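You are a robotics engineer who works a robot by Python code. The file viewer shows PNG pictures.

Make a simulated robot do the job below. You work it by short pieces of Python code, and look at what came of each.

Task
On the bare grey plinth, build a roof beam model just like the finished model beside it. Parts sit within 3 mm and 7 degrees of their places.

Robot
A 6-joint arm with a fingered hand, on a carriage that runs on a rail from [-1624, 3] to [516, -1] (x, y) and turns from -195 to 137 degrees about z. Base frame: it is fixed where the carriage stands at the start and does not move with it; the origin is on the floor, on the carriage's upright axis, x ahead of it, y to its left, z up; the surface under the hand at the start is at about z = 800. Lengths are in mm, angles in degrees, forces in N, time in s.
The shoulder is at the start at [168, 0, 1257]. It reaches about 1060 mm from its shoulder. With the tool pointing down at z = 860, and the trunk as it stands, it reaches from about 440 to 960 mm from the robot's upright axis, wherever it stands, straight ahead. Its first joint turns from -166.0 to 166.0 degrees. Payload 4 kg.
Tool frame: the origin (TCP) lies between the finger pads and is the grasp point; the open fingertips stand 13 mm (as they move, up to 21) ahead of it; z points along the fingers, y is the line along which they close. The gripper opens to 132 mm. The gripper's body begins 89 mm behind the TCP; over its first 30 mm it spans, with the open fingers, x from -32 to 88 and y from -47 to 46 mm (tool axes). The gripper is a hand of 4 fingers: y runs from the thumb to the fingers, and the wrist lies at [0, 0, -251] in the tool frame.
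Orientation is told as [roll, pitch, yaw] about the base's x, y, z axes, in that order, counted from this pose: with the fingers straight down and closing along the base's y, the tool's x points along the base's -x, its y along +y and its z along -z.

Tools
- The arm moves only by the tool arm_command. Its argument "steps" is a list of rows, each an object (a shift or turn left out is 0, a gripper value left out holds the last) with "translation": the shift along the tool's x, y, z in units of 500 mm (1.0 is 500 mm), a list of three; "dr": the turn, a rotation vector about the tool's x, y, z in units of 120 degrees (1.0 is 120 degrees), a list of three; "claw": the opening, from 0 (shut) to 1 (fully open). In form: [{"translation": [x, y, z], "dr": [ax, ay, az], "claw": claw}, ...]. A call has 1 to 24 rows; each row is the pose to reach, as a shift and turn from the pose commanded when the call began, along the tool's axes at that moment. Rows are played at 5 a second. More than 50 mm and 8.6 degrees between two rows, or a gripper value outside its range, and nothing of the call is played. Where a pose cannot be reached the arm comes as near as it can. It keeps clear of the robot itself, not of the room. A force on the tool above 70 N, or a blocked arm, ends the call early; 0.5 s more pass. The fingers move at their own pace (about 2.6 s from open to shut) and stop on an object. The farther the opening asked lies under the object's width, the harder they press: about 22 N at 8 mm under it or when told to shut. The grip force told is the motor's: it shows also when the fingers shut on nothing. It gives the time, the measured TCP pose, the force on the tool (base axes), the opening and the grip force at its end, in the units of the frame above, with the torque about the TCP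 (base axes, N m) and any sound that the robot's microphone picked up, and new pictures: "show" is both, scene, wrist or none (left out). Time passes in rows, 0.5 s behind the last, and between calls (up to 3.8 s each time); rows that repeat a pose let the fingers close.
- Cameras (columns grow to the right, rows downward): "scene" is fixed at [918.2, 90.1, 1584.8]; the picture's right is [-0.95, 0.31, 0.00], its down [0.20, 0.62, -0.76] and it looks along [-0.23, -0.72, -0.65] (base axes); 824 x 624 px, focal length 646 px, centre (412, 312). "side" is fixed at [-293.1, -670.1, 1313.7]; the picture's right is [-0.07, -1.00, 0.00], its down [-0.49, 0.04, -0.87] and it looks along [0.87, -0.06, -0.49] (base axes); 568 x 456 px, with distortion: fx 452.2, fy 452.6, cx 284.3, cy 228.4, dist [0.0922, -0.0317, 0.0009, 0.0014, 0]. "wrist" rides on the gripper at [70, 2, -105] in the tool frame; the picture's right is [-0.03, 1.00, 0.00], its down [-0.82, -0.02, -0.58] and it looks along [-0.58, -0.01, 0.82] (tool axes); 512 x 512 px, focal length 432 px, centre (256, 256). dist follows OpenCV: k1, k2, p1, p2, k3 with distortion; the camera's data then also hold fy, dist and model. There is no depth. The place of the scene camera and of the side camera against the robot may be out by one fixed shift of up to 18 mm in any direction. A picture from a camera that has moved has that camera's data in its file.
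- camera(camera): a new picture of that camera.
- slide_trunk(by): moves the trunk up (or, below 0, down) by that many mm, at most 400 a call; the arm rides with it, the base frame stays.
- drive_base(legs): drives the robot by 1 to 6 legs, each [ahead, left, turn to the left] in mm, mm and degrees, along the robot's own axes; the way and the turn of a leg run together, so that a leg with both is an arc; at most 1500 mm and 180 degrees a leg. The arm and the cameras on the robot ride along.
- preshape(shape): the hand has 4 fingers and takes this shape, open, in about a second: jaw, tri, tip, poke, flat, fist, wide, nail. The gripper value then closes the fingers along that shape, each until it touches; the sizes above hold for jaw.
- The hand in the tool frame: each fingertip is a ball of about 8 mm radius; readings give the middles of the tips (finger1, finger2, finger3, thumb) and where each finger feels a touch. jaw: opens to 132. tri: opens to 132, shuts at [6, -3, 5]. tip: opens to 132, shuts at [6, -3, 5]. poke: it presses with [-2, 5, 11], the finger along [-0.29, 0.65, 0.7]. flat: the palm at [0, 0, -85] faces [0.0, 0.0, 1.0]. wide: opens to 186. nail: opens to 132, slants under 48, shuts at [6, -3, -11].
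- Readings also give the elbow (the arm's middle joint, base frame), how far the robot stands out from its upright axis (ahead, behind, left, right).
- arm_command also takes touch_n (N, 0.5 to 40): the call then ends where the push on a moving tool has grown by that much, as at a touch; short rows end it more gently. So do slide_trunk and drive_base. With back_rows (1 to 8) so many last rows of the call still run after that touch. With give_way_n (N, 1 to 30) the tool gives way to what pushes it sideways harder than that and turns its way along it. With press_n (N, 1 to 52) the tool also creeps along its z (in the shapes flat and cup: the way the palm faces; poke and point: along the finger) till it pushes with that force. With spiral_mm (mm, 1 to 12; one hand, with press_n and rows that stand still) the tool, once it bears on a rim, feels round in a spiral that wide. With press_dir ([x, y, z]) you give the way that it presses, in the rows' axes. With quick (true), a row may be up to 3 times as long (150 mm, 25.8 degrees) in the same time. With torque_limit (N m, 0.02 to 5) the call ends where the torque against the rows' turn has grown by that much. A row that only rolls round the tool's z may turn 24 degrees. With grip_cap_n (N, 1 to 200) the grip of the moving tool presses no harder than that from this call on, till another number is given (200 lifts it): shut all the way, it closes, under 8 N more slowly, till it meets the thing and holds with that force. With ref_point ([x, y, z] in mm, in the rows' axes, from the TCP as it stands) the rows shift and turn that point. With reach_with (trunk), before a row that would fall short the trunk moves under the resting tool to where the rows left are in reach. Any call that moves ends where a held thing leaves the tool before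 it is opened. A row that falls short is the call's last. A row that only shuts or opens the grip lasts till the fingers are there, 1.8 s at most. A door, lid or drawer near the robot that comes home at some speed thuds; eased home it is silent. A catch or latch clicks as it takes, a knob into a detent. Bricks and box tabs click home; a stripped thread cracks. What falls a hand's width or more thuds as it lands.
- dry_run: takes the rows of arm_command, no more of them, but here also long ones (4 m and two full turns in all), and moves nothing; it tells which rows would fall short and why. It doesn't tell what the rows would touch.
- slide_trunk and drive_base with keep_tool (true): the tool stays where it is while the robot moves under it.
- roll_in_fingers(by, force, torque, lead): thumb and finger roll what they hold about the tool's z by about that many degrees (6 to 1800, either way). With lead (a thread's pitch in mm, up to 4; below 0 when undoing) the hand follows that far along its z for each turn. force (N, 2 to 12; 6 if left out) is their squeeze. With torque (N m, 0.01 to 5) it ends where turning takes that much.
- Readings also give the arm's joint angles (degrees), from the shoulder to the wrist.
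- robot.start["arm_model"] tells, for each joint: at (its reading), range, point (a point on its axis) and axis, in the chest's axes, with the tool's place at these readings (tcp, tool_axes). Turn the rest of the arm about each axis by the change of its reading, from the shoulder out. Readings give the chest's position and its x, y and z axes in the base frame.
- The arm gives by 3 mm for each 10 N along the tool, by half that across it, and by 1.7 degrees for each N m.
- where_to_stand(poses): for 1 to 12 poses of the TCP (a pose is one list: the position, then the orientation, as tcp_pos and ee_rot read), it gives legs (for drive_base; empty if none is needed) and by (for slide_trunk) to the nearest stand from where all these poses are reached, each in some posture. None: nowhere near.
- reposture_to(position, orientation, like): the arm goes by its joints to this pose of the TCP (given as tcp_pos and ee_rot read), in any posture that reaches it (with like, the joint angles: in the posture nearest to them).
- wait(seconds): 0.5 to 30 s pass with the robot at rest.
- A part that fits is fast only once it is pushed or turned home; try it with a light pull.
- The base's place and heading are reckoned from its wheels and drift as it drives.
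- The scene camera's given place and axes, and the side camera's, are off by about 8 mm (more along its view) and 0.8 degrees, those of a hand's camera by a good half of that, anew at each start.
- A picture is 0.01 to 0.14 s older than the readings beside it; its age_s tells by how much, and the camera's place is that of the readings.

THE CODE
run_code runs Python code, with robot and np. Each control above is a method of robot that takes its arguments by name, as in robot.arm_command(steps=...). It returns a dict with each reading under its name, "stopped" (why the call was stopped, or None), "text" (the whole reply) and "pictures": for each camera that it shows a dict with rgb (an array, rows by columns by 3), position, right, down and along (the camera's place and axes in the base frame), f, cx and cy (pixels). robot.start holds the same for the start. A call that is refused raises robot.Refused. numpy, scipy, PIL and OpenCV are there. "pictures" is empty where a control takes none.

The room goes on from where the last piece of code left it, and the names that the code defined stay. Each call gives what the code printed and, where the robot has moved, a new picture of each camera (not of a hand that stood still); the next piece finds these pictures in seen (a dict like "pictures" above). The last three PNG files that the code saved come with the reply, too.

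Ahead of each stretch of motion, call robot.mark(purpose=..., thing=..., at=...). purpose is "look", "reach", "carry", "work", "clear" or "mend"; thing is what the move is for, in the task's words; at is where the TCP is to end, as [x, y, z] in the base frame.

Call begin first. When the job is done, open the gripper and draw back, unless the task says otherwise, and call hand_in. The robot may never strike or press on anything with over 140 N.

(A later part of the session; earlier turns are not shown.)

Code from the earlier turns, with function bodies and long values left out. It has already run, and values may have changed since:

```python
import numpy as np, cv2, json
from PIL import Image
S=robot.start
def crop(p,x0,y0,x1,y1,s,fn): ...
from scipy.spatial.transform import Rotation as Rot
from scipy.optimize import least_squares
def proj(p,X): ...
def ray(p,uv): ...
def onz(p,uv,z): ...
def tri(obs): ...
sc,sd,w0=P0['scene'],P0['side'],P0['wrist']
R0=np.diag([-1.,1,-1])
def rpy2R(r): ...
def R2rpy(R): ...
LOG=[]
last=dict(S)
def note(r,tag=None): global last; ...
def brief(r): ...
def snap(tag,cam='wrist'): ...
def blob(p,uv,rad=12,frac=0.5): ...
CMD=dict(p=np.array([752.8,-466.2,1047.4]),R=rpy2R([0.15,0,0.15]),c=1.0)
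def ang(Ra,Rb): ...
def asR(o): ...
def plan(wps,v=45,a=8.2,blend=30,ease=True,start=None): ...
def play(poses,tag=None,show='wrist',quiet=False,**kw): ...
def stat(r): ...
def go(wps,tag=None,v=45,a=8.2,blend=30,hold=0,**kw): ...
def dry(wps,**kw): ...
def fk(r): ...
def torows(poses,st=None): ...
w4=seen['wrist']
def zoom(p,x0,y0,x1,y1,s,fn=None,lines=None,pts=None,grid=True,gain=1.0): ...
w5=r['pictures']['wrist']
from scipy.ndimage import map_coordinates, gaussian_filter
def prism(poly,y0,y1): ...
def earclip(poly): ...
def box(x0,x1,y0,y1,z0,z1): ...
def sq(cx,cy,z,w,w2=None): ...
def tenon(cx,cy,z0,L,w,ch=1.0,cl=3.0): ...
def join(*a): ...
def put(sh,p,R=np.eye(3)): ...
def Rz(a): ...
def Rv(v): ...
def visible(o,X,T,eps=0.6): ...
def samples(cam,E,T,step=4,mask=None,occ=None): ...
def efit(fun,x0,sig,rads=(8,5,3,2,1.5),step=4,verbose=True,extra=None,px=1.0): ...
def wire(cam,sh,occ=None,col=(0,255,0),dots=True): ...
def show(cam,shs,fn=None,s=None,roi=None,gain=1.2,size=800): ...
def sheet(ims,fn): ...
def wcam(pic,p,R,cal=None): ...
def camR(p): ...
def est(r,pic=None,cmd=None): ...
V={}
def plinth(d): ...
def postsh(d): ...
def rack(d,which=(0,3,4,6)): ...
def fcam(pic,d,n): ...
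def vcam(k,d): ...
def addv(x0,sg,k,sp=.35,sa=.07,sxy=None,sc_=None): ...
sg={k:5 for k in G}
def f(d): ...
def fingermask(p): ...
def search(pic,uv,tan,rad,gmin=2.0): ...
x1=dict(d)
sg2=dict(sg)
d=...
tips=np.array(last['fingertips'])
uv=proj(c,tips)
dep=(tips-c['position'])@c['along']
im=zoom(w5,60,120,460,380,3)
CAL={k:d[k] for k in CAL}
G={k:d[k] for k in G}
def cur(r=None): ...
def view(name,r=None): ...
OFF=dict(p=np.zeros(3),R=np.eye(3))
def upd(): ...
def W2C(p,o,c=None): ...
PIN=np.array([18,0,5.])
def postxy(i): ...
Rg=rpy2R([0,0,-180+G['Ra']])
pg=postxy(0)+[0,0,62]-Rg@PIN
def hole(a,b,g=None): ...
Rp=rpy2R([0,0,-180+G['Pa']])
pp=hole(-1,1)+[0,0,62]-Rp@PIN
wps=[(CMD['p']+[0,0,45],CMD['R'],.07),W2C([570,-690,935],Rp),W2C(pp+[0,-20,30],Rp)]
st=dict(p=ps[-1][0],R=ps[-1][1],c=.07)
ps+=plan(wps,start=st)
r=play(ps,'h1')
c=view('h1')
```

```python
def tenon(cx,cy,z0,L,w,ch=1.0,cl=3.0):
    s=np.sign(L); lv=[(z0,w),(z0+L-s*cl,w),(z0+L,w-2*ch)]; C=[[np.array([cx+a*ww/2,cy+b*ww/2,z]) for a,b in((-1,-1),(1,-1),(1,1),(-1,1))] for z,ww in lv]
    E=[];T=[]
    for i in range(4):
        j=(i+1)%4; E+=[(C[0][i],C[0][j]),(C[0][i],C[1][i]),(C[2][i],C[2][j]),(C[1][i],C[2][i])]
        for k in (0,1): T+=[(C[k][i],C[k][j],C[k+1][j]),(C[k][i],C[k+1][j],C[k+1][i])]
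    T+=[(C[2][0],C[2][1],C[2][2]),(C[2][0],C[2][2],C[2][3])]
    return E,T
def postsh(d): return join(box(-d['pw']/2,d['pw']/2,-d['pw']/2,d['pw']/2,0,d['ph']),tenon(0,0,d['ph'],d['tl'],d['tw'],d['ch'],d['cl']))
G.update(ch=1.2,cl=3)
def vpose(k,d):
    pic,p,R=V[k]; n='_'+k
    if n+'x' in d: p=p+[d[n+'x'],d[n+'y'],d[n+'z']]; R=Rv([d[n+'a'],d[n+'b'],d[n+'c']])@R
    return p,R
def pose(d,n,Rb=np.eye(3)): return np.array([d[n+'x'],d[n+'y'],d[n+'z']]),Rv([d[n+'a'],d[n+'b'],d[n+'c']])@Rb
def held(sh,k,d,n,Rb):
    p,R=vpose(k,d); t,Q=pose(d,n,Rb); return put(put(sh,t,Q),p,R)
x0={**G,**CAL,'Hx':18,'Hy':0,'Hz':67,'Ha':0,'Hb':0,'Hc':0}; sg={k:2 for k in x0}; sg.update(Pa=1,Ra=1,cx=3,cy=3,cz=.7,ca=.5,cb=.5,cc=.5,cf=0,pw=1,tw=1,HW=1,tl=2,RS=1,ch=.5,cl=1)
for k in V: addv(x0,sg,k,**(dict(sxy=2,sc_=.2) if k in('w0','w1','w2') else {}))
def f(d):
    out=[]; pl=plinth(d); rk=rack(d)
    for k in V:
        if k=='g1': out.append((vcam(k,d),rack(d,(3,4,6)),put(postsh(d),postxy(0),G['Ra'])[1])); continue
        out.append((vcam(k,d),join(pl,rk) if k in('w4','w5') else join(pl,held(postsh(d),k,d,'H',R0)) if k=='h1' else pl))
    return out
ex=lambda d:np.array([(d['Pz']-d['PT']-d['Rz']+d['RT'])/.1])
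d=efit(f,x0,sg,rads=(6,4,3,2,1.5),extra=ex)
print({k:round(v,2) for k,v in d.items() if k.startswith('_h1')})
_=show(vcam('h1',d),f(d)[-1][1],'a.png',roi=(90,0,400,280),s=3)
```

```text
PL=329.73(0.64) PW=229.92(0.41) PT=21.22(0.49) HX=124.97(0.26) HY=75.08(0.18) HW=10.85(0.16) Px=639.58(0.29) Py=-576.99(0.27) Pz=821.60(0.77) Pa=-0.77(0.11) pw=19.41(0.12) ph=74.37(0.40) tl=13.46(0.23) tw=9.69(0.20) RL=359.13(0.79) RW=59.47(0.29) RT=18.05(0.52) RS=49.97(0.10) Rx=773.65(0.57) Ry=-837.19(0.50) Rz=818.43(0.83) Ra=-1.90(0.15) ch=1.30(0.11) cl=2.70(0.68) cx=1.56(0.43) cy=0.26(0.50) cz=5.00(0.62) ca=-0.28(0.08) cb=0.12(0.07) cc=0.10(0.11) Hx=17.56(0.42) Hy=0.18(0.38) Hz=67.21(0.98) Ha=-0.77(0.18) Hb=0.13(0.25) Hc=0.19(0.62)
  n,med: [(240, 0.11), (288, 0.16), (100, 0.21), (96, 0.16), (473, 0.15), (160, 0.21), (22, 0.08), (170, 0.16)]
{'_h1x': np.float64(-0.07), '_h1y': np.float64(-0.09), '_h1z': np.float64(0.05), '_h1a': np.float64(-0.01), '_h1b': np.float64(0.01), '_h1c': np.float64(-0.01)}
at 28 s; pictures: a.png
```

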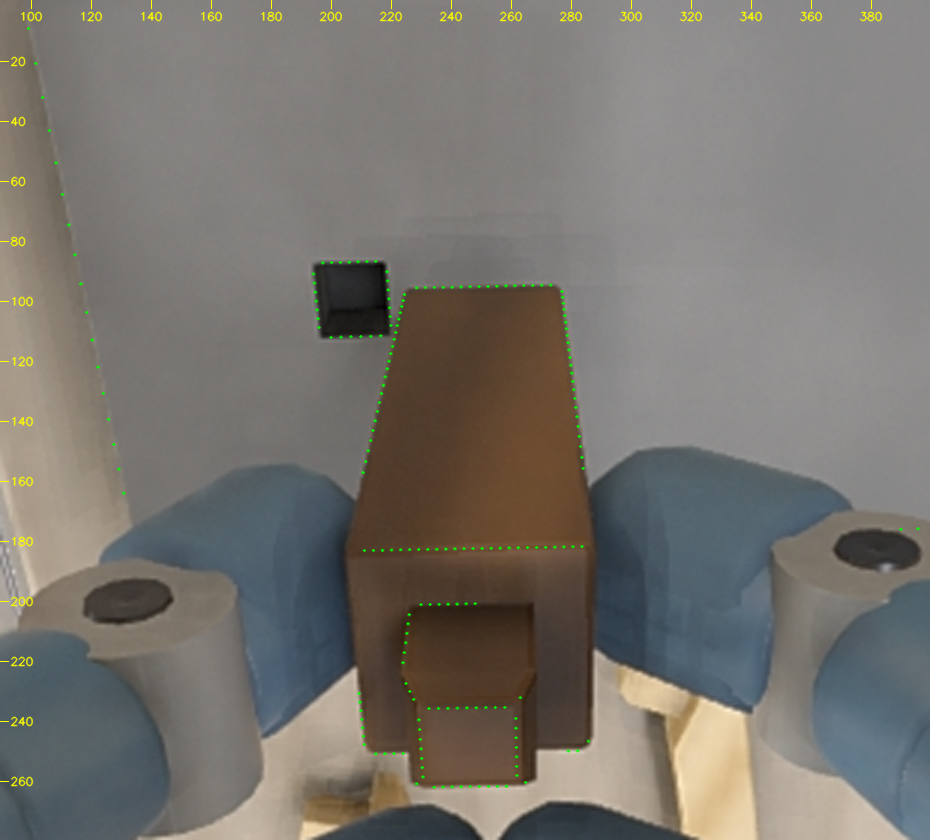

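```python
CAL={k:d[k] for k in CAL}; G={k:d[k] for k in G}
def sync(r):
    p,R=est(r,r['pictures'].get('wrist') if r.get('pictures') else None)
    CMD.update(p=p-OFF['p'],R=OFF['R'].T@R)
def play(poses,tag=None,show='wrist',quiet=False,**kw):
    nch=int(np.ceil(len(poses)/24)); per=int(np.ceil(len(poses)/nch))
    for i in range(0,len(poses),per):
        ch=poses[i:i+per]
        r=robot.arm_command(steps=torows(ch),show=show,**kw)
        CMD.update(p=np.array(ch[-1][0]),R=ch[-1][1],c=ch[-1][2])
        note(r,tag)
        if r['stopped']: print('STOPPED:',r['stopped']); sync(r)
        if r.get('pictures'): LOG[-1]['cmd']=dict(CMD)
        if r['stopped']: break
    if not quiet: stat(r)
    return r
def stat(r):
    p,R=est(r,r['pictures'].get('wrist') if r.get('pictures') else None)
    print('t',r['clock'],'at',p.round(1),R2rpy(R).round(1),'off',(p-CMD['p']).round(1),'F',r['wrist_force'],'T',r['ft_torque'],'open',r['opening'],'grip',r['grip_force'],'q',r['joint angles'])
    ex={k:v for k,v in r.items() if k not in S and k not in('pictures',) and not k.startswith('joints allow')}
    if ex: print('   ',ex)
def setoff(p,R): OFF.update(p=p-CMD['p'],R=R@CMD['R'].T)
def toolfor(pt,Rt,t,Q):
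    R=Rt@Q.T; return pt-R@t,R
setoff(*vpose('h1',d))
t,Q=pose(d,'H',R0)
pT,RT=toolfor(hole(-1,1),Rz(G['Pa']+180),t,Q); print(pT,R2rpy(RT))
robot.mark(purpose='carry',thing='post',at=pT.round(1).tolist())
ps=plan([W2C(pT+[0,0,24],RT),W2C(pT+[0,0,-2.5],RT)],v=6,blend=8)
r=play(ps,'i1',touch_n=6); print(cur()[0]-pT)
```

```text
[ 498.22 -500.78  888.84] [ -0.77  -0.13 179.42]
STOPPED: stopped in row 9: the force on the tool changed by as much as was asked; the commanded pose now lies on the row's line, as far along as the tool got
t 30.1 at [ 498.8 -501.2  888.2] [ -0.9  -0.1 179.3] off [1.  0.7 0.9] F [-0.3, 0.8, 2.0] T [-0.03, -0.04, -0.01] open 14.9 grip 13.8 q [59.0, 20.7, 0.0, 146.7, -2.4, 13.3, -25.7]
    {'touch': [[18.3, 9.9, 5.2], None, None, [17.8, -9.6, 4.9]], 'stopped in row 9': "the force on the tool changed by as much as was asked; the commanded pose now lies on the row's line, as far along as the tool got"}
[ 0.63 -0.43 -0.6 ]
at 30 s; pictures: scene, wrist, side
```

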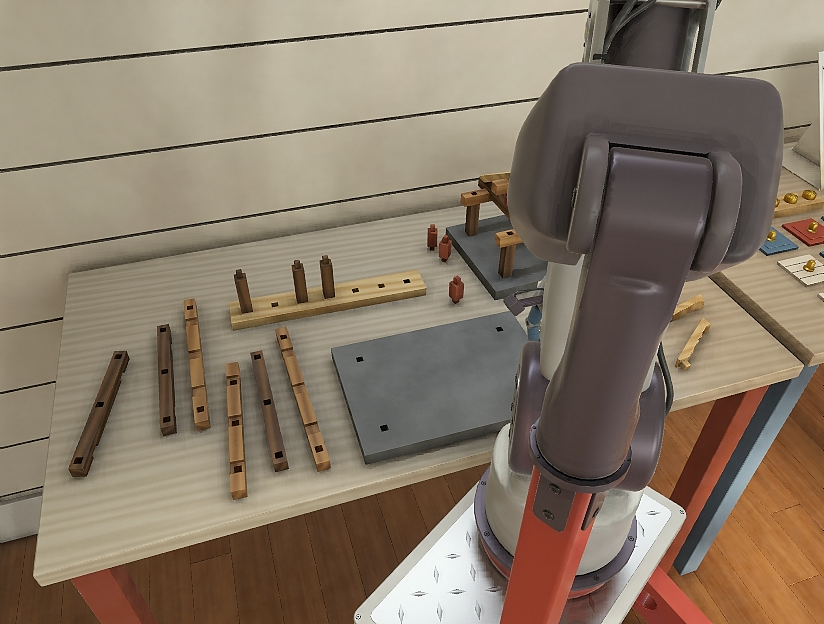

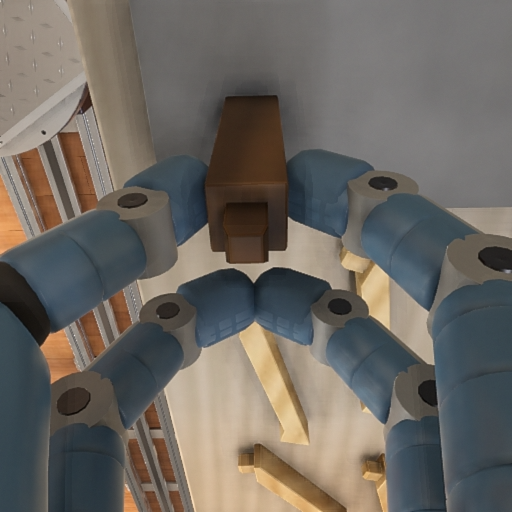

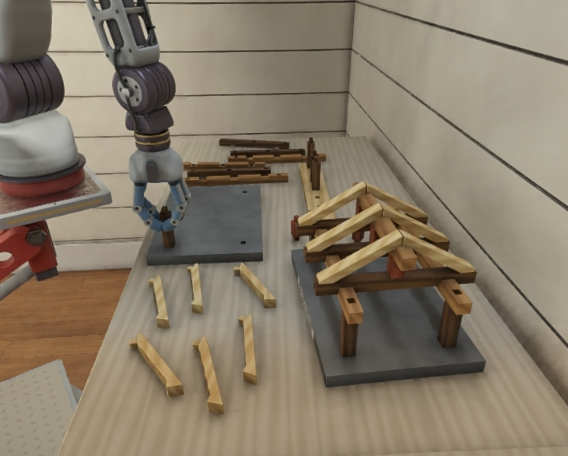

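```python
robot.mark(purpose='clear',thing='post',at=(cur()[0]+[0,0,95]).round(1).tolist())
r=play([(CMD['p'],CMD['R'],.3)],'o1',show='none')
r=note(robot.slide_trunk(by=95)); print(r['stopped'],r['chest position'],r['tcp_pos'])
OFF.update(p=np.zeros(3),R=np.eye(3)); sync(r)
Rg=rpy2R([0,0,-180+G['Ra']]); pg=postxy(3)+[0,0,62]-Rg@PIN
robot.mark(purpose='reach',thing='post',at=pg.round(1).tolist())
r=go([W2C(pg+[0,40,70],Rg,.3),W2C(pg+[0,0,45],Rg,.3)],'a3'); view('a3')
def fitpost(k,p0,a0,others=()):
    x0=dict(x=p0[0],y=p0[1],z=p0[2],a=a0); c=wcam(*V[k])
    fn=lambda d:[(c,join(put(postsh(G),[d['x'],d['y'],d['z']],d['a']),*others))]
    d=efit(fn,x0,dict(x=3,y=3,z=.3,a=3),rads=(8,5,3,2,1.5)); return d,show(c,fn(d)[0][1],size=450)
dp,im=fitpost('a3',postxy(3),G['Ra']); print(postxy(3)); sheet([im],'a.png')
```

```text
t 31.6 at [ 499.  -501.3  887.8] [ -0.8  -0.2 179.3] off [1.2 0.5 0.5] F [0.0, 0.2, -0.2] T [0.0, 0.06, 0.03] open 39.1 grip 0.0 q [58.9, 20.7, 0.0, 146.7, -2.7, 13.2, -25.4]
    {'mean force': [0.17, 0.17, 0.72]}
None [617.6, -181.1, 1211.9] [497.9, -501.1, 983.1]
t 36.2 at [ 757.1 -836.2  932.4] [ -0.1  -0.1 178.2] off [1.5 0.4 2. ] F [-1.1, -1.1, 1.0] T [-0.03, -0.03, 0.0] open 40.3 grip 0.0 q [18.1, 55.7, 0.0, 78.6, -0.2, 45.8, 14.1]
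x=774.76(0.12) y=-837.20(0.09) z=818.49(0.28) a=-2.54(0.68)
  n,med: [(106, 0.31)]
[ 773.65 -837.19  818.43]
at 36 s; pictures: scene, wrist, side, a.png
```

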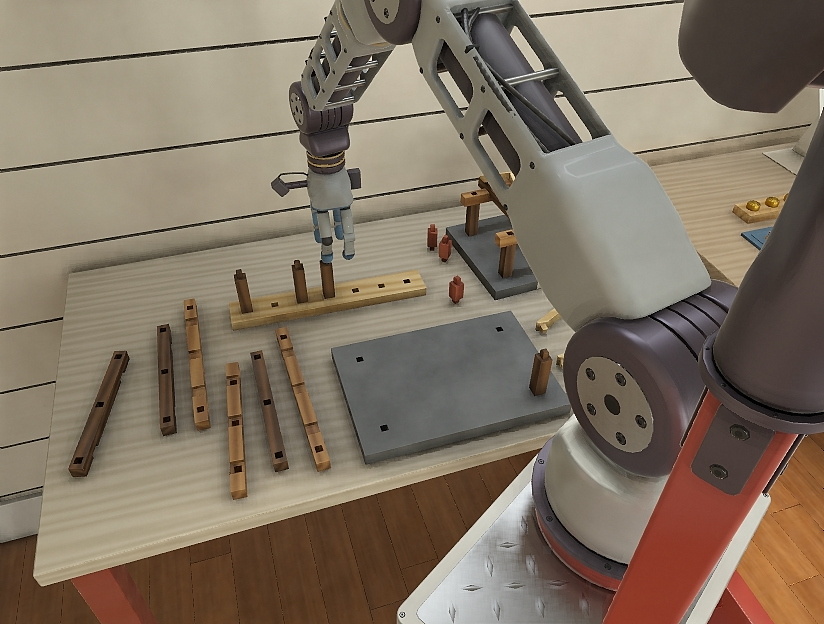

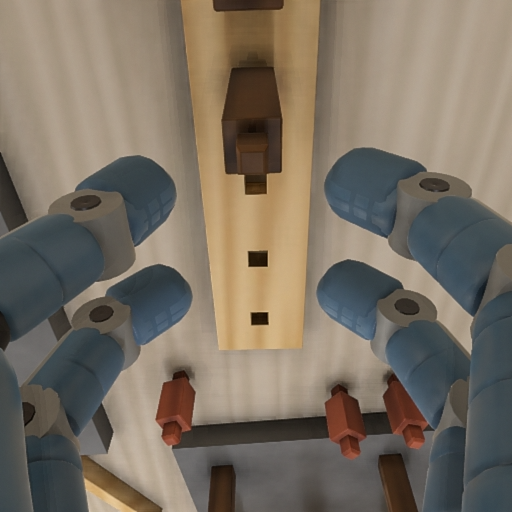

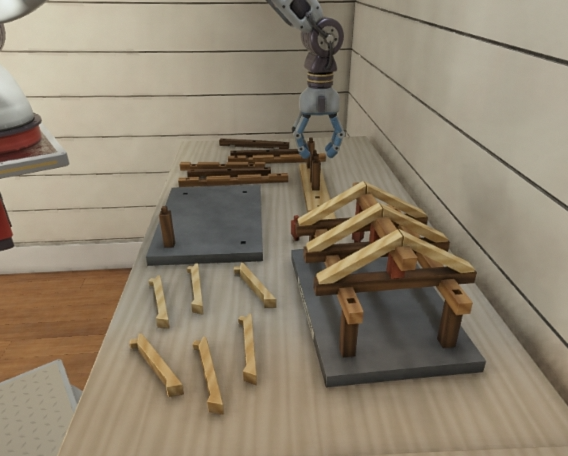

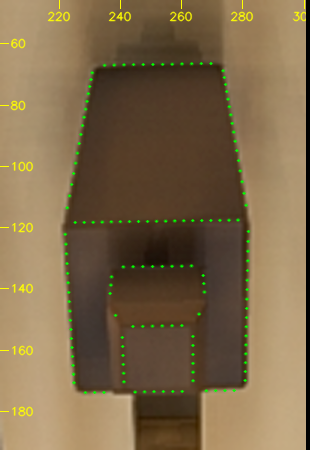

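```python
def grasp(pg,Rg,c_open,c_shut,thing,tag,above=25,v=30):
    robot.mark(purpose='reach',thing=thing,at=np.round(pg,1).tolist())
    w=[W2C(pg,Rg,c_open)]
    if above and cur()[0][2]>pg[2]+above+5: w=[W2C(pg+[0,0,above],Rg,c_open)]+w
    ps=plan(w,v=v,blend=15); ps+=[(ps[-1][0],ps[-1][1],c_shut)]
    return play(ps,tag)
def carry(lift,wps,thing,at,tag,vl=14,**kw):
    robot.mark(purpose='carry',thing=thing,at=np.round(at,1).tolist())
    ps=plan([(CMD['p']+[0,0,lift],CMD['R'],CMD['c'])],v=vl,ease=False); st=dict(p=ps[-1][0],R=ps[-1][1],c=CMD['c'])
    return play(ps+plan(wps,start=st,**kw),tag)
def fitheldpost(k,others=()):
    x0={**G,**CAL,'Hx':18,'Hy':0,'Hz':67,'Ha':0,'Hb':0,'Hc':0}; sg=dict(Hx=2,Hy=2,Hz=.5,Ha=2,Hb=2,Hc=2); addv(x0,sg,k,sp=.5,sxy=1.5,sa=.08)
    fn=lambda d:[(vcam(k,d),join(plinth(d),held(postsh(d),k,d,'H',R0),*others))]
    d=efit(fn,x0,sg,rads=(7,4,3,2,1.5)); print('  view corr',vpose(k,d)[0]-V[k][1])
    return d,show(vcam(k,d),fn(d)[0][1],roi=(90,0,420,280),s=2)
def putpost(k,d,a,b,tag):
    setoff(*vpose(k,d)); t,Q=pose(d,'H',R0); pT,RT=toolfor(hole(a,b),Rz(G['Pa']+180),t,Q)
    robot.mark(purpose='carry',thing='post',at=pT.round(1).tolist())
    r=play(plan([W2C(pT+[0,0,24],RT),W2C(pT+[0,0,-3],RT)],v=6,blend=8),tag,touch_n=6); e=cur()[0]-pT; print('end err',e); return e
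upd(); Rg=rpy2R([0,0,-180+G['Ra']]); pg=np.array([dp['x'],dp['y'],G['Rz']+62])-Rg@PIN
r=grasp(pg,Rg,.28,.06,'post','g2'); assert r.get('touch') and r['touch'][0] and r['touch'][3]
pp=hole(-1,-1)+[0,0,62]-Rp@PIN
r=carry(22,[(CMD['p']+[-10,15,42],CMD['R']),W2C([600,-700,930],Rp),W2C(pp+[0,-18,30],Rp)],'post',pp,'h2'); view('h2')
d,im=fitheldpost('h2'); sheet([im],'a.png')
```

```text
t 38.2 at [ 756.2 -836.   884.2] [  0.    0.4 178.1] off [0.9 0.9 0.8] F [0.1, 0.4, -0.1] T [-0.02, -0.01, 0.01] open 13.5 grip 16.9 q [18.4, 60.1, 0.0, 78.0, 0.5, 41.8, 13.4]
    {'touch': [[17.4, 9.8, 5.2], None, None, [17.6, -9.9, 5.7]]}
t 40.8 at [ 494.6 -669.3  918.3] [ -0.1   0.3 179.2] off [ 0.5 -0.8  1.7] F [-0.2, -0.7, 0.0] T [0.03, 0.02, -0.02] open 13.3 grip 15.0 q [44.4, 42.4, 0.0, 113.9, 0.6, 23.8, -13.9]
    {'touch': [[18.2, 10.0, 5.4], None, None, [18.7, -9.8, 5.2]]}
Hx=17.49(0.16) Hy=0.25(0.20) Hz=66.92(0.38) Ha=-0.24(0.15) Hb=-0.11(0.15) Hc=0.67(0.72)
  n,med: [(165, 0.19)]
  view corr [-0.07  0.35 -0.07]
at 41 s; pictures: scene, wrist, side, a.png
```

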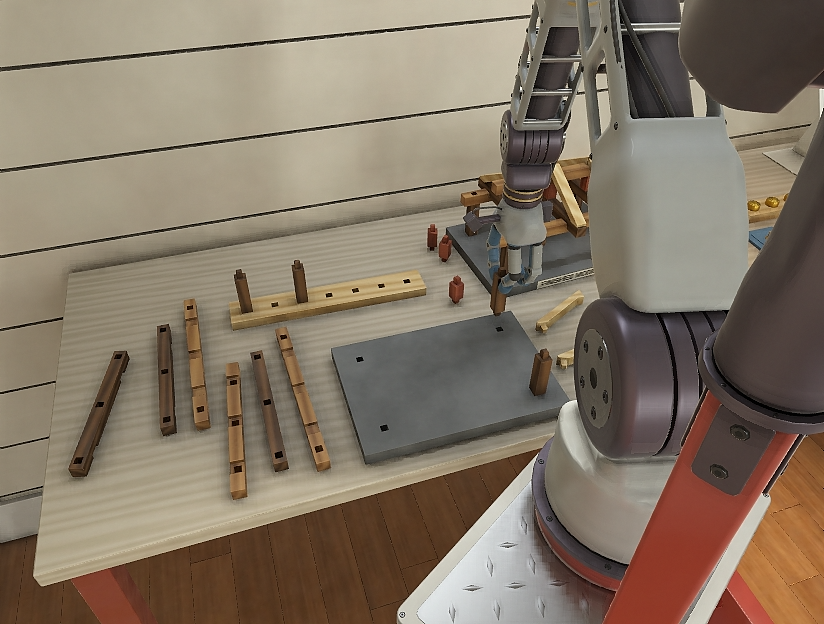

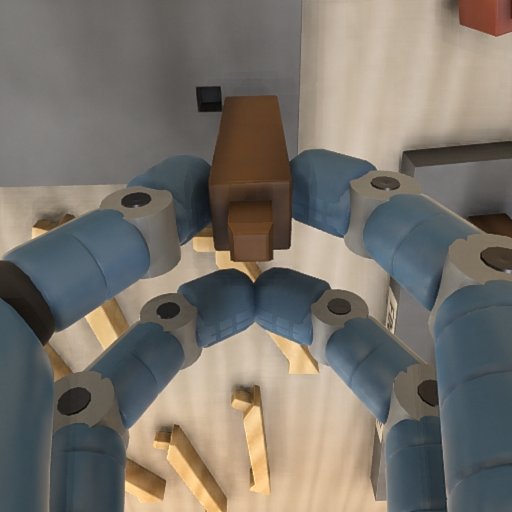

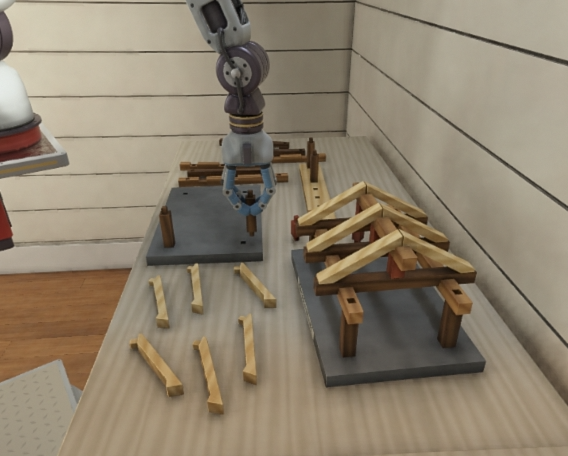

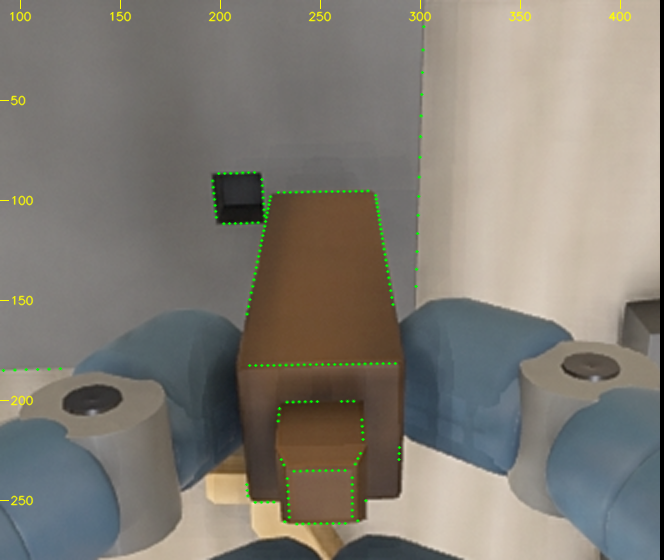

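```python
def release(c,up,wps,thing,nxt,at,tag,vl=18,**kw):
    robot.mark(purpose='clear',thing=thing,at=(cur()[0]+[0,0,up]).round(1).tolist())
    ps=[(CMD['p'],CMD['R'],c)]
    ps+=plan([(CMD['p']+[0,0,up],CMD['R'],c)],v=vl,ease=False,start=dict(p=CMD['p'],R=CMD['R'],c=c))
    play(ps,None,show='none',quiet=True) if nxt is None else None
    if nxt is None: return last
    st=dict(p=ps[-1][0],R=ps[-1][1],c=c)
    play(ps[:1],None,show='none',quiet=True)
    robot.mark(purpose='reach',thing=nxt,at=np.round(at,1).tolist())
    return play(ps[1:]+plan(wps,start=st,**kw),tag)
e=putpost('h2',d,-1,-1,'i2'); assert abs(e[2])<2
pg=postxy(4)+[0,0,62]-Rg@PIN
r=release(.3,36,[(CMD['p']+[10,-5,55],CMD['R']),W2C(pg+[0,20,60],Rg,.3),W2C(pg+[0,0,45],Rg,.3)],'post','post',pg,'a4'); view('a4')
dp,im=fitpost('a4',postxy(4),G['Ra']); print(postxy(4)); sheet([im],'a.png')
```

```text
STOPPED: stopped in row 9: the force on the tool changed by as much as was asked; the commanded pose now lies on the row's line, as far along as the tool got
t 43.6 at [ 495.9 -650.6  887.9] [  -0.2    0.2 -179.8] off [ 0.4 -0.4  1.6] F [0.6, -0.2, 1.8] T [-0.03, -0.04, 0.0] open 13.3 grip 15.0 q [44.8, 45.0, 0.0, 116.5, 0.6, 18.7, -15.4]
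    {'touch': [[17.8, 9.8, 5.5], None, None, [17.5, -10.3, 5.5]], 'stopped in row 9': "the force on the tool changed by as much as was asked; the commanded pose now lies on the row's line, as far along as the tool got"}
end err [-0.1  -0.28 -0.62]
t 47.7 at [ 806.1 -838.4  926.9] [ -0.1  -0.3 178.1] off [ 0.9 -0.5 -1.9] F [-0.2, -0.9, 0.1] T [-0.02, -0.02, 0.0] open 40.5 grip 0.2 q [14.1, 57.9, 0.0, 74.6, -0.4, 47.7, 18.3]
x=824.65(0.12) y=-838.38(0.09) z=818.50(0.27) a=-2.39(0.66)
  n,med: [(112, 0.25)]
[ 823.6  -838.85  818.43]
at 48 s; pictures: scene, wrist, side, a.png
```

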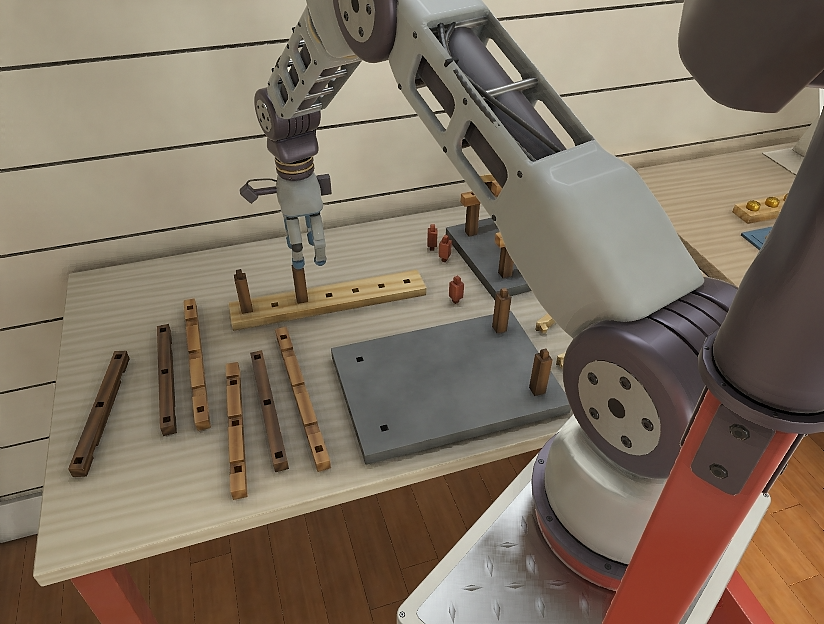

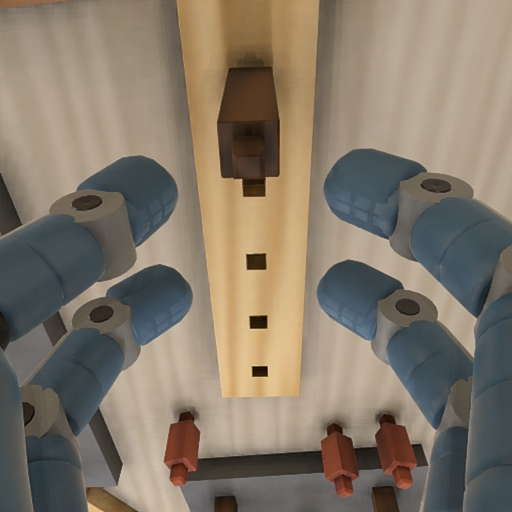

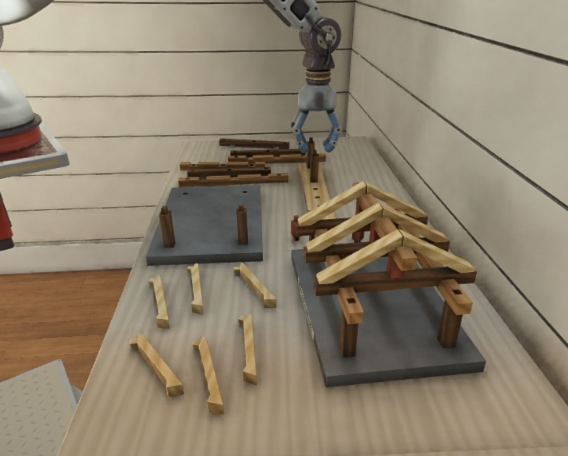

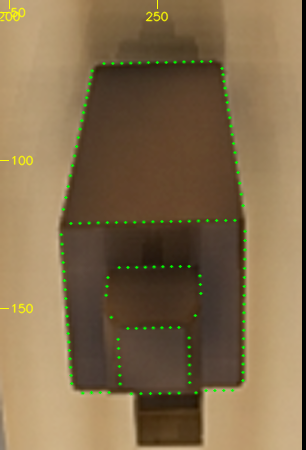

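```python
import re
def play(poses,tag=None,show='wrist',quiet=False,**kw):
    nch=int(np.ceil(len(poses)/24)); per=int(np.ceil(len(poses)/nch))
    for i in range(0,len(poses),per):
        ch=poses[i:i+per]; st=(CMD['p'].copy(),CMD['R'].copy(),CMD['c'])
        r=robot.arm_command(steps=torows(ch),show=show,**kw)
        CMD.update(p=np.array(ch[-1][0]),R=ch[-1][1],c=ch[-1][2])
        note(r,tag)
        if r['stopped']:
            m=re.search(r'row (\d+)',r['stopped']); online="on the row's line" in r['stopped']
            print('STOPPED:',r['stopped'] if not online else 'touch in row %s of %d'%(m.group(1),len(ch))); sync(r)
            if m and online:
                k=int(m.group(1))-1; A=([st]+list(ch)); best=None
                for j in range(max(0,k-2),k+1):
                    a,b=A[j],A[j+1]; dd=b[0]-a[0]
                    if dd@dd<1e-4: continue
                    t=np.clip((CMD['p']-a[0])@dd/(dd@dd),0,1); q=a[0]+t*dd; e=np.linalg.norm(q-CMD['p'])
                    if best is None or e<best[0]: best=(e,q,a[1]@Rot.from_rotvec(Rot.from_matrix(a[1].T@b[1]).as_rotvec()*t).as_matrix())
                if best and best[0]<3: CMD.update(p=best[1],R=best[2])
        if r.get('pictures'): LOG[-1]['cmd']=dict(CMD)
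        if r['stopped']: break
    if not quiet: stat(r)
    return r
upd(); pg=np.array([dp['x'],dp['y'],G['Rz']+62])-Rg@PIN
r=grasp(pg,Rg,.28,.06,'post','g3'); assert r.get('touch') and r['touch'][0] and r['touch'][3]
pp=hole(1,1)+[0,0,62]-Rp@PIN
r=carry(22,[(CMD['p']+[-3,15,42],CMD['R']),W2C(pp+[10,-100,42],Rp),W2C(pp+[0,-19,30],Rp)],'post',pp,'h3'); view('h3')
d,im=fitheldpost('h3'); sheet([im],'a.png')
```

```text
t 49.7 at [ 806.  -836.6  887.4] [  0.1   0.2 178.1] off [0.2 0.7 0. ] F [0.3, -0.6, 0.0] T [-0.01, -0.04, -0.01] open 13.8 grip 16.3 q [14.2, 61.2, 0.0, 74.7, 0.2, 43.9, 17.7]
    {'touch': [[17.7, 10.0, 5.2], None, None, [18.1, -10.4, 5.0]]}
t 52.3 at [ 747.8 -522.   919.3] [  0.1   0.  179.1] off [ 1.1 -0.2 -1.2] F [0.3, 0.1, -0.2] T [-0.02, -0.04, -0.03] open 12.5 grip 12.1 q [9.1, 34.6, 0.0, 137.6, -0.6, 7.6, 22.6]
    {'touch': [[17.5, 11.5, 5.2], None, None, [17.9, -8.2, 5.2]]}
Hx=18.51(0.17) Hy=1.16(0.24) Hz=67.22(0.44) Ha=-0.49(0.18) Hb=-0.46(0.15) Hc=-0.61(0.90)
  n,med: [(191, 0.22)]
  view corr [ 0.09 -0.14 -0.02]
at 52 s; pictures: scene, wrist, side, a.png
```

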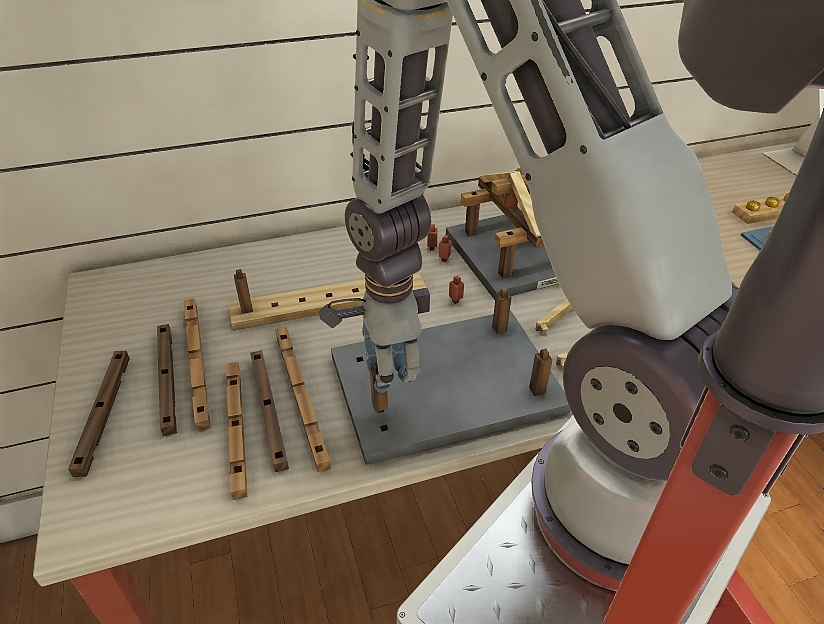

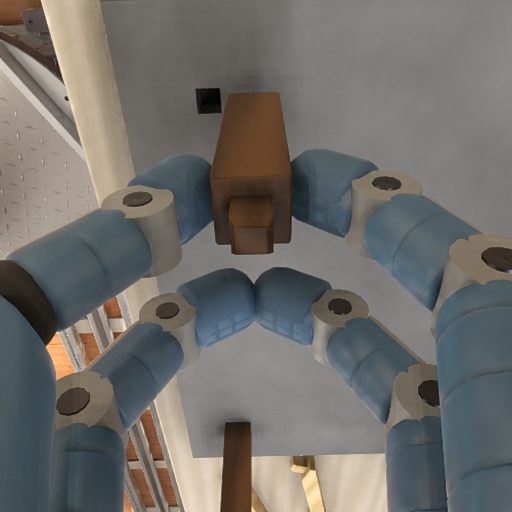

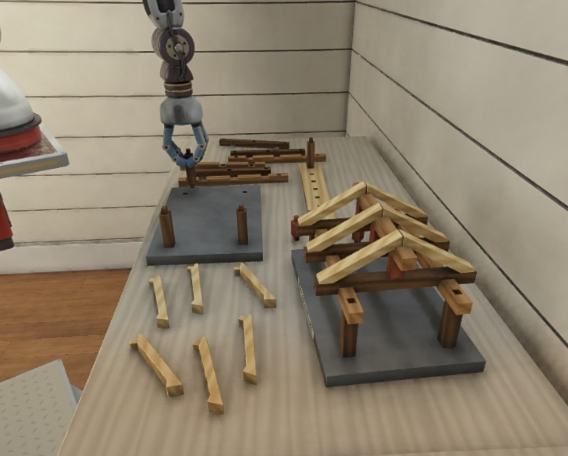

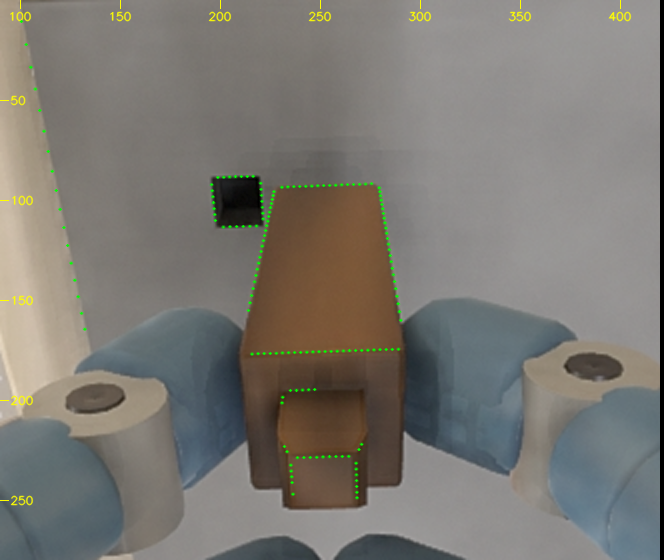

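```python
def putpost(k,d,a,b,tag):
    setoff(*vpose(k,d)); t,Q=pose(d,'H',R0); RT=vpose(k,d)[1]; pT=hole(a,b)-RT@(t+Q@[0,0,-8])-[0,0,8]
    robot.mark(purpose='carry',thing='post',at=pT.round(1).tolist())
    r=play(plan([W2C(pT+[0,0,24],RT),W2C(pT+[0,0,-3],RT)],v=6,blend=8),tag,touch_n=6); e=cur()[0]-pT; print('end err',e); return e
e=putpost('h3',d,1,1,'i3'); assert abs(e[2])<2
pg=postxy(6)+[1,0,62]-Rg@PIN
r=release(.3,36,[(CMD['p']+[5,-10,55],CMD['R']),W2C(pg+[-10,20,60],Rg,.3),W2C(pg+[0,0,45],Rg,.3)],'post','post',pg,'a5'); view('a5')
dp,im=fitpost('a5',postxy(6),G['Ra']); print(postxy(6)); sheet([im],'a.png')
```

```text
STOPPED: touch in row 10 of 10
t 55.1 at [ 747.  -503.5  890. ] [  0.1   0.  179.1] off [ 1.1 -1.9 -1.2] F [0.3, 0.3, 2.9] T [0.05, -0.07, -0.02] open 12.1 grip 12.3 q [8.2, 38.9, 0.0, 139.7, -1.0, 1.2, 23.9]
    {'touch': [[18.5, 11.2, 4.8], None, None, [17.7, -8.7, 5.3]], 'stopped in row 10': "the force on the tool changed by as much as was asked; the commanded pose now lies on the row's line, as far along as the tool got"}
end err [-0.1  -1.59  1.24]
t 59.7 at [ 905.7 -841.2  930.3] [ -0.1  -0.1 178. ] off [ 0.4  0.  -1.3] F [-1.0, 0.0, -1.0] T [0.01, 0.0, 0.0] open 39.9 grip 0.1 q [6.6, 62.4, 0.0, 64.0, 0.0, 53.7, 25.6]
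x=924.27(0.14) y=-841.79(0.08) z=818.41(0.28) a=-2.39(0.66)
  n,med: [(109, 0.31)]
[ 923.49 -842.17  818.43]
at 60 s; pictures: scene, wrist, side, a.png
```

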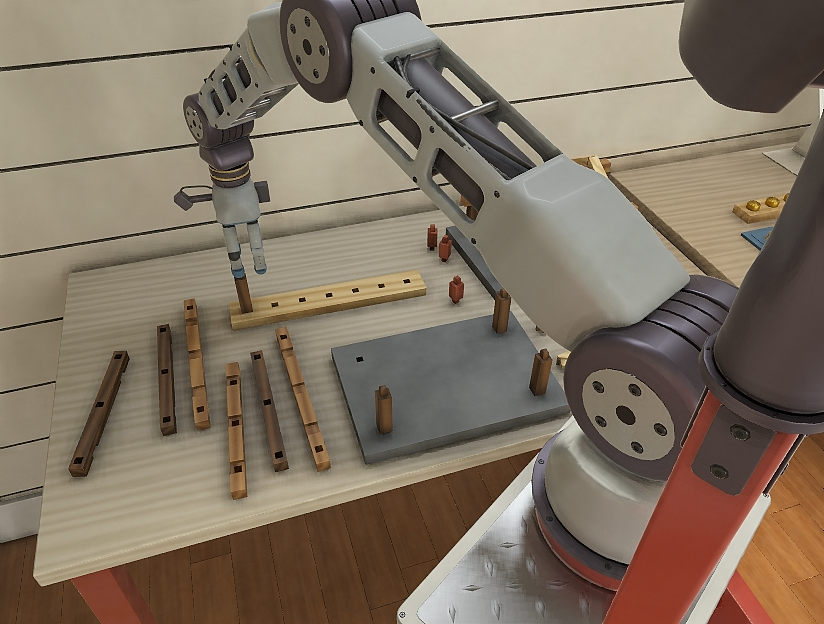

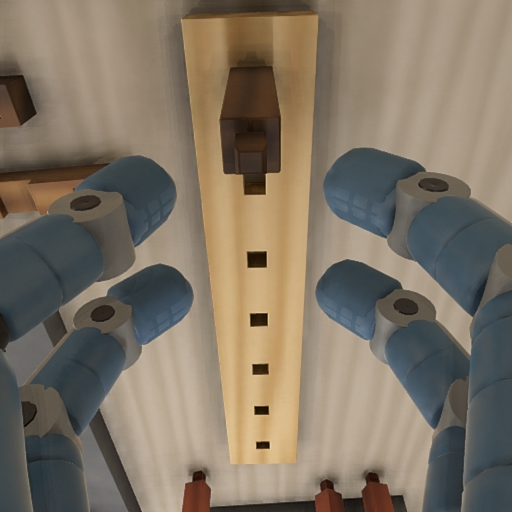

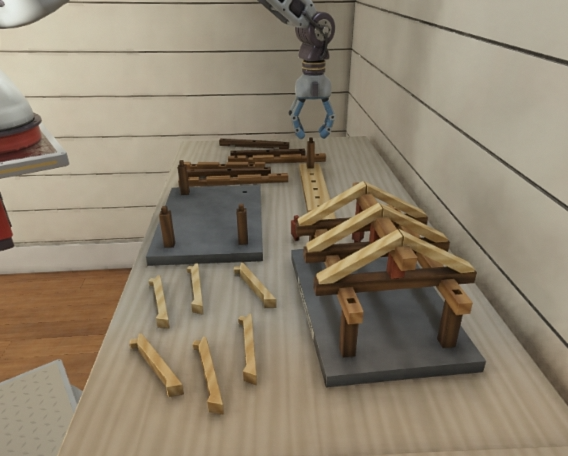

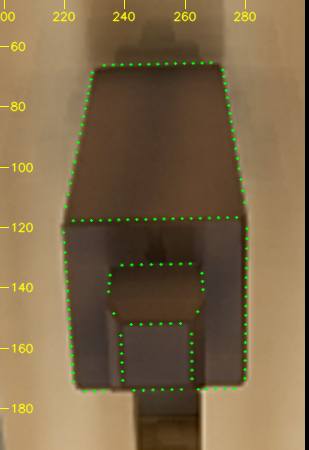

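```python
upd(); pg=np.array([dp['x'],dp['y'],G['Rz']+62])-Rg@PIN
r=grasp(pg,Rg,.28,.06,'post','g4'); assert r.get('touch') and r['touch'][0] and r['touch'][3]
pp=hole(1,-1)+[0,0,62]-Rp@PIN
r=carry(22,[(CMD['p']+[-10,10,42],CMD['R']),W2C(pp+[40,-60,40],Rp),W2C(pp+[0,-19,30],Rp)],'post',pp,'h4'); view('h4')
d,im=fitheldpost('h4'); sheet([im],'a.png')
```

```text
t 61.7 at [ 905.2 -840.7  885.7] [ -0.1  -0.  178.1] off [-0.7  0.5 -1.1] F [0.5, 0.4, -0.2] T [0.0, -0.02, 0.02] open 15.0 grip 17.6 q [6.6, 66.3, 0.0, 63.3, 0.0, 50.5, 25.5]
    {'touch': [[18.2, 10.1, 4.9], None, None, [18.0, -10.2, 5.1]]}
t 64.0 at [ 744.6 -673.   919.3] [  0.2   0.1 179.5] off [-0.5 -0.5 -0.6] F [-0.1, -0.1, 0.9] T [-0.02, 0.0, -0.02] open 12.4 grip 13.1 q [15.7, 42.6, 0.0, 113.2, -0.1, 24.0, 15.2]
    {'touch': [[18.9, 10.2, 4.2], None, None, [18.4, -10.1, 4.7]]}
Hx=19.05(0.16) Hy=0.81(0.20) Hz=67.01(0.43) Ha=-0.47(0.16) Hb=-0.19(0.14) Hc=-0.39(0.64)
  n,med: [(198, 0.17)]
  view corr [ 0.03 -0.83 -0.19]
at 64 s; pictures: scene, wrist, side, a.png
```

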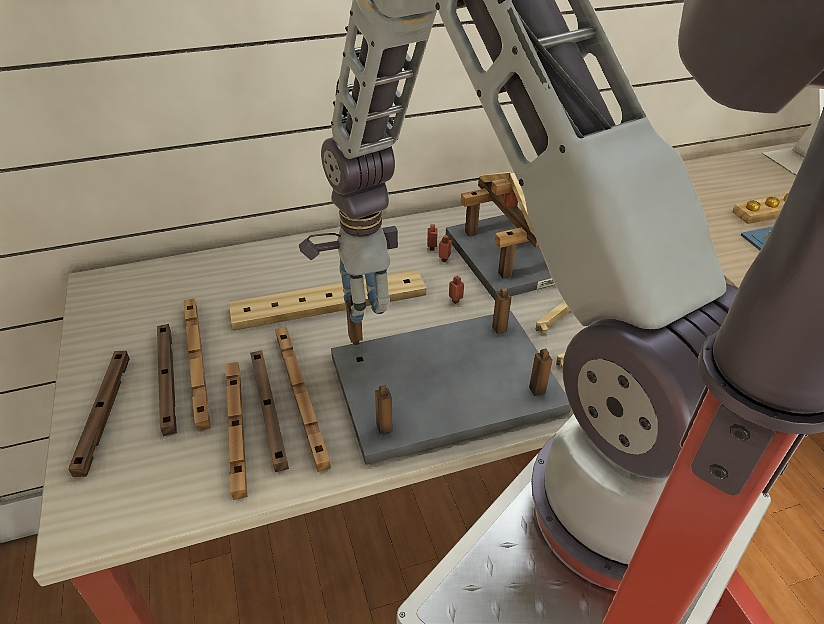

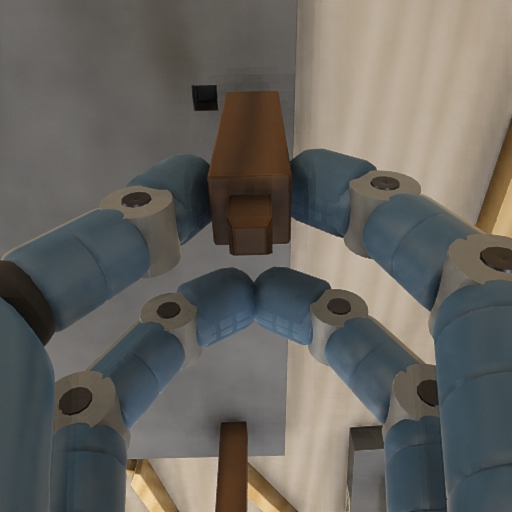

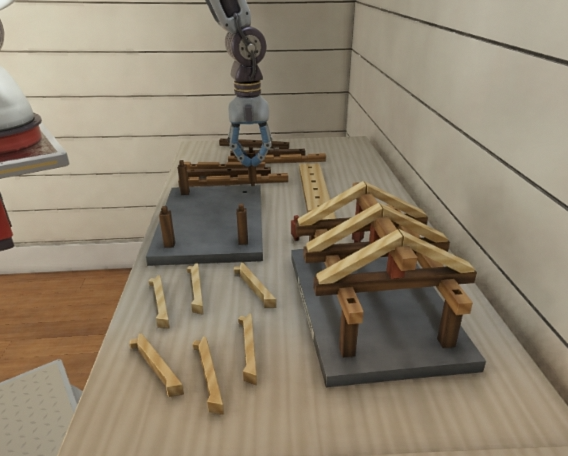

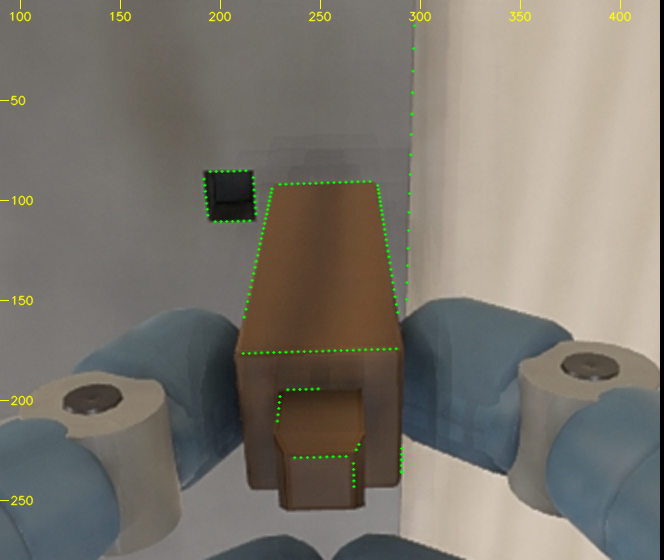

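```python
e=putpost('h4',d,1,-1,'i4'); assert abs(e[2])<2
FC={n+a:0 for n in('S','D') for a in 'xyzabc'}
# start values from the hole centres
hs=[hole(-1,1),hole(-1,-1),hole(1,1),hole(1,-1)]
obsS=[(537,391),(499.5,329.5),(384,428),(359.5,359.5)]; obsD=[(169.5,245.3),(243,242.5),(185.5,193),(243,191.5)]
def r0(z):
    dd=dict(zip(FC,z)); return np.r_[(proj(fcam(sc,dd,'S'),hs)-obsS).ravel(),(proj(fcam(sd,dd,'D'),hs)-obsD).ravel(),z/np.array([12,12,12,.8,.8,.8]*2)]
FC=dict(zip(FC,least_squares(r0,np.zeros(12)).x))
x0={**G,**FC}; sg={k:(12 if k[1] in 'xyz' else .8) for k in FC}
fn=lambda d:[(fcam(sc,d,'S'),join(plinth(d),rack(d))),(fcam(sd,d,'D'),plinth(d))]
dd=efit(fn,x0,sg,rads=(4,3,2,1.5)); FC={k:dd[k] for k in FC}
cS,cD=fcam(sc,FC,'S'),fcam(sd,FC,'D')
for nm,uv in dict(t1a=(118,356),t1b=(78,460),t2a=(163,329),t2b=(166,419),p1a=(190,307),p1b=(200,409),ra=(233,382),rb=(238,469),t3a=(257,357),t3b=(278,455),p2a=(283,337),p2b=(319,449)).items(): print(nm,onz(cS,blob(sc,uv,5,.4)[0],820))
for nm,uv in dict(f1=(474,193.3),f2=(510,233),f3=(625,206.5)).items(): print(nm,onz(cS,uv,916))
for nm,uv in dict(f1=(351,300.5),f2=(457,292)).items(): print(nm,onz(cD,uv,916))
```

```text
STOPPED: touch in row 10 of 10
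t 66.8 at [ 744.6 -652.4  888.5] [  0.2   0.1 179.4] off [-0.3 -1.2 -0.8] F [-0.8, -0.1, 2.0] T [0.02, -0.05, -0.01] open 12.7 grip 13.7 q [15.0, 45.0, 0.0, 116.2, 0.0, 18.6, 15.7]
    {'touch': [[18.3, 9.8, 4.8], None, None, [18.5, -10.0, 5.4]], 'stopped in row 10': "the force on the tool changed by as much as was asked; the commanded pose now lies on the row's line, as far along as the tool got"}
end err [ 0.2   0.07 -0.05]
Sx=3.74(2.85) Sy=-1.52(1.85) Sz=-6.14(3.06) Sa=0.16(0.16) Sb=0.24(0.16) Sc=-0.42(0.09) Dx=0.43(3.33) Dy=-6.63(5.90) Dz=0.78(5.35) Da=0.19(0.38) Db=0.15(0.26) Dc=-0.20(0.27)
  n,med: [(526, 0.14), (120, 0.13)]
t1a [1141.78 -785.53  820.  ]
t1b [1192.53 -583.39  820.  ]
t2a [1069.01 -830.83  820.  ]
t2b [1071.16 -622.06  820.  ]
p1a [1020.42 -877.88  820.  ]
p1b [1021.3  -626.93  820.  ]
ra [ 967.18 -667.54  820.  ]
rb [ 980.38 -498.57  820.  ]
t3a [ 922.96 -713.64  820.  ]
t3b [ 921.89 -505.18  820.  ]
p2a [ 873.68 -748.15  820.  ]
p2b [ 865.43 -497.86  820.  ]
f1 [ 447.2  -940.39  916.  ]
f2 [ 438.48 -789.94  916.  ]
f3 [ 187.57 -804.82  916.  ]
f1 [ 193.72 -804.96  916.  ]
f2 [ 202.37 -956.18  916.  ]
at 67 s; pictures: scene, wrist, side
```

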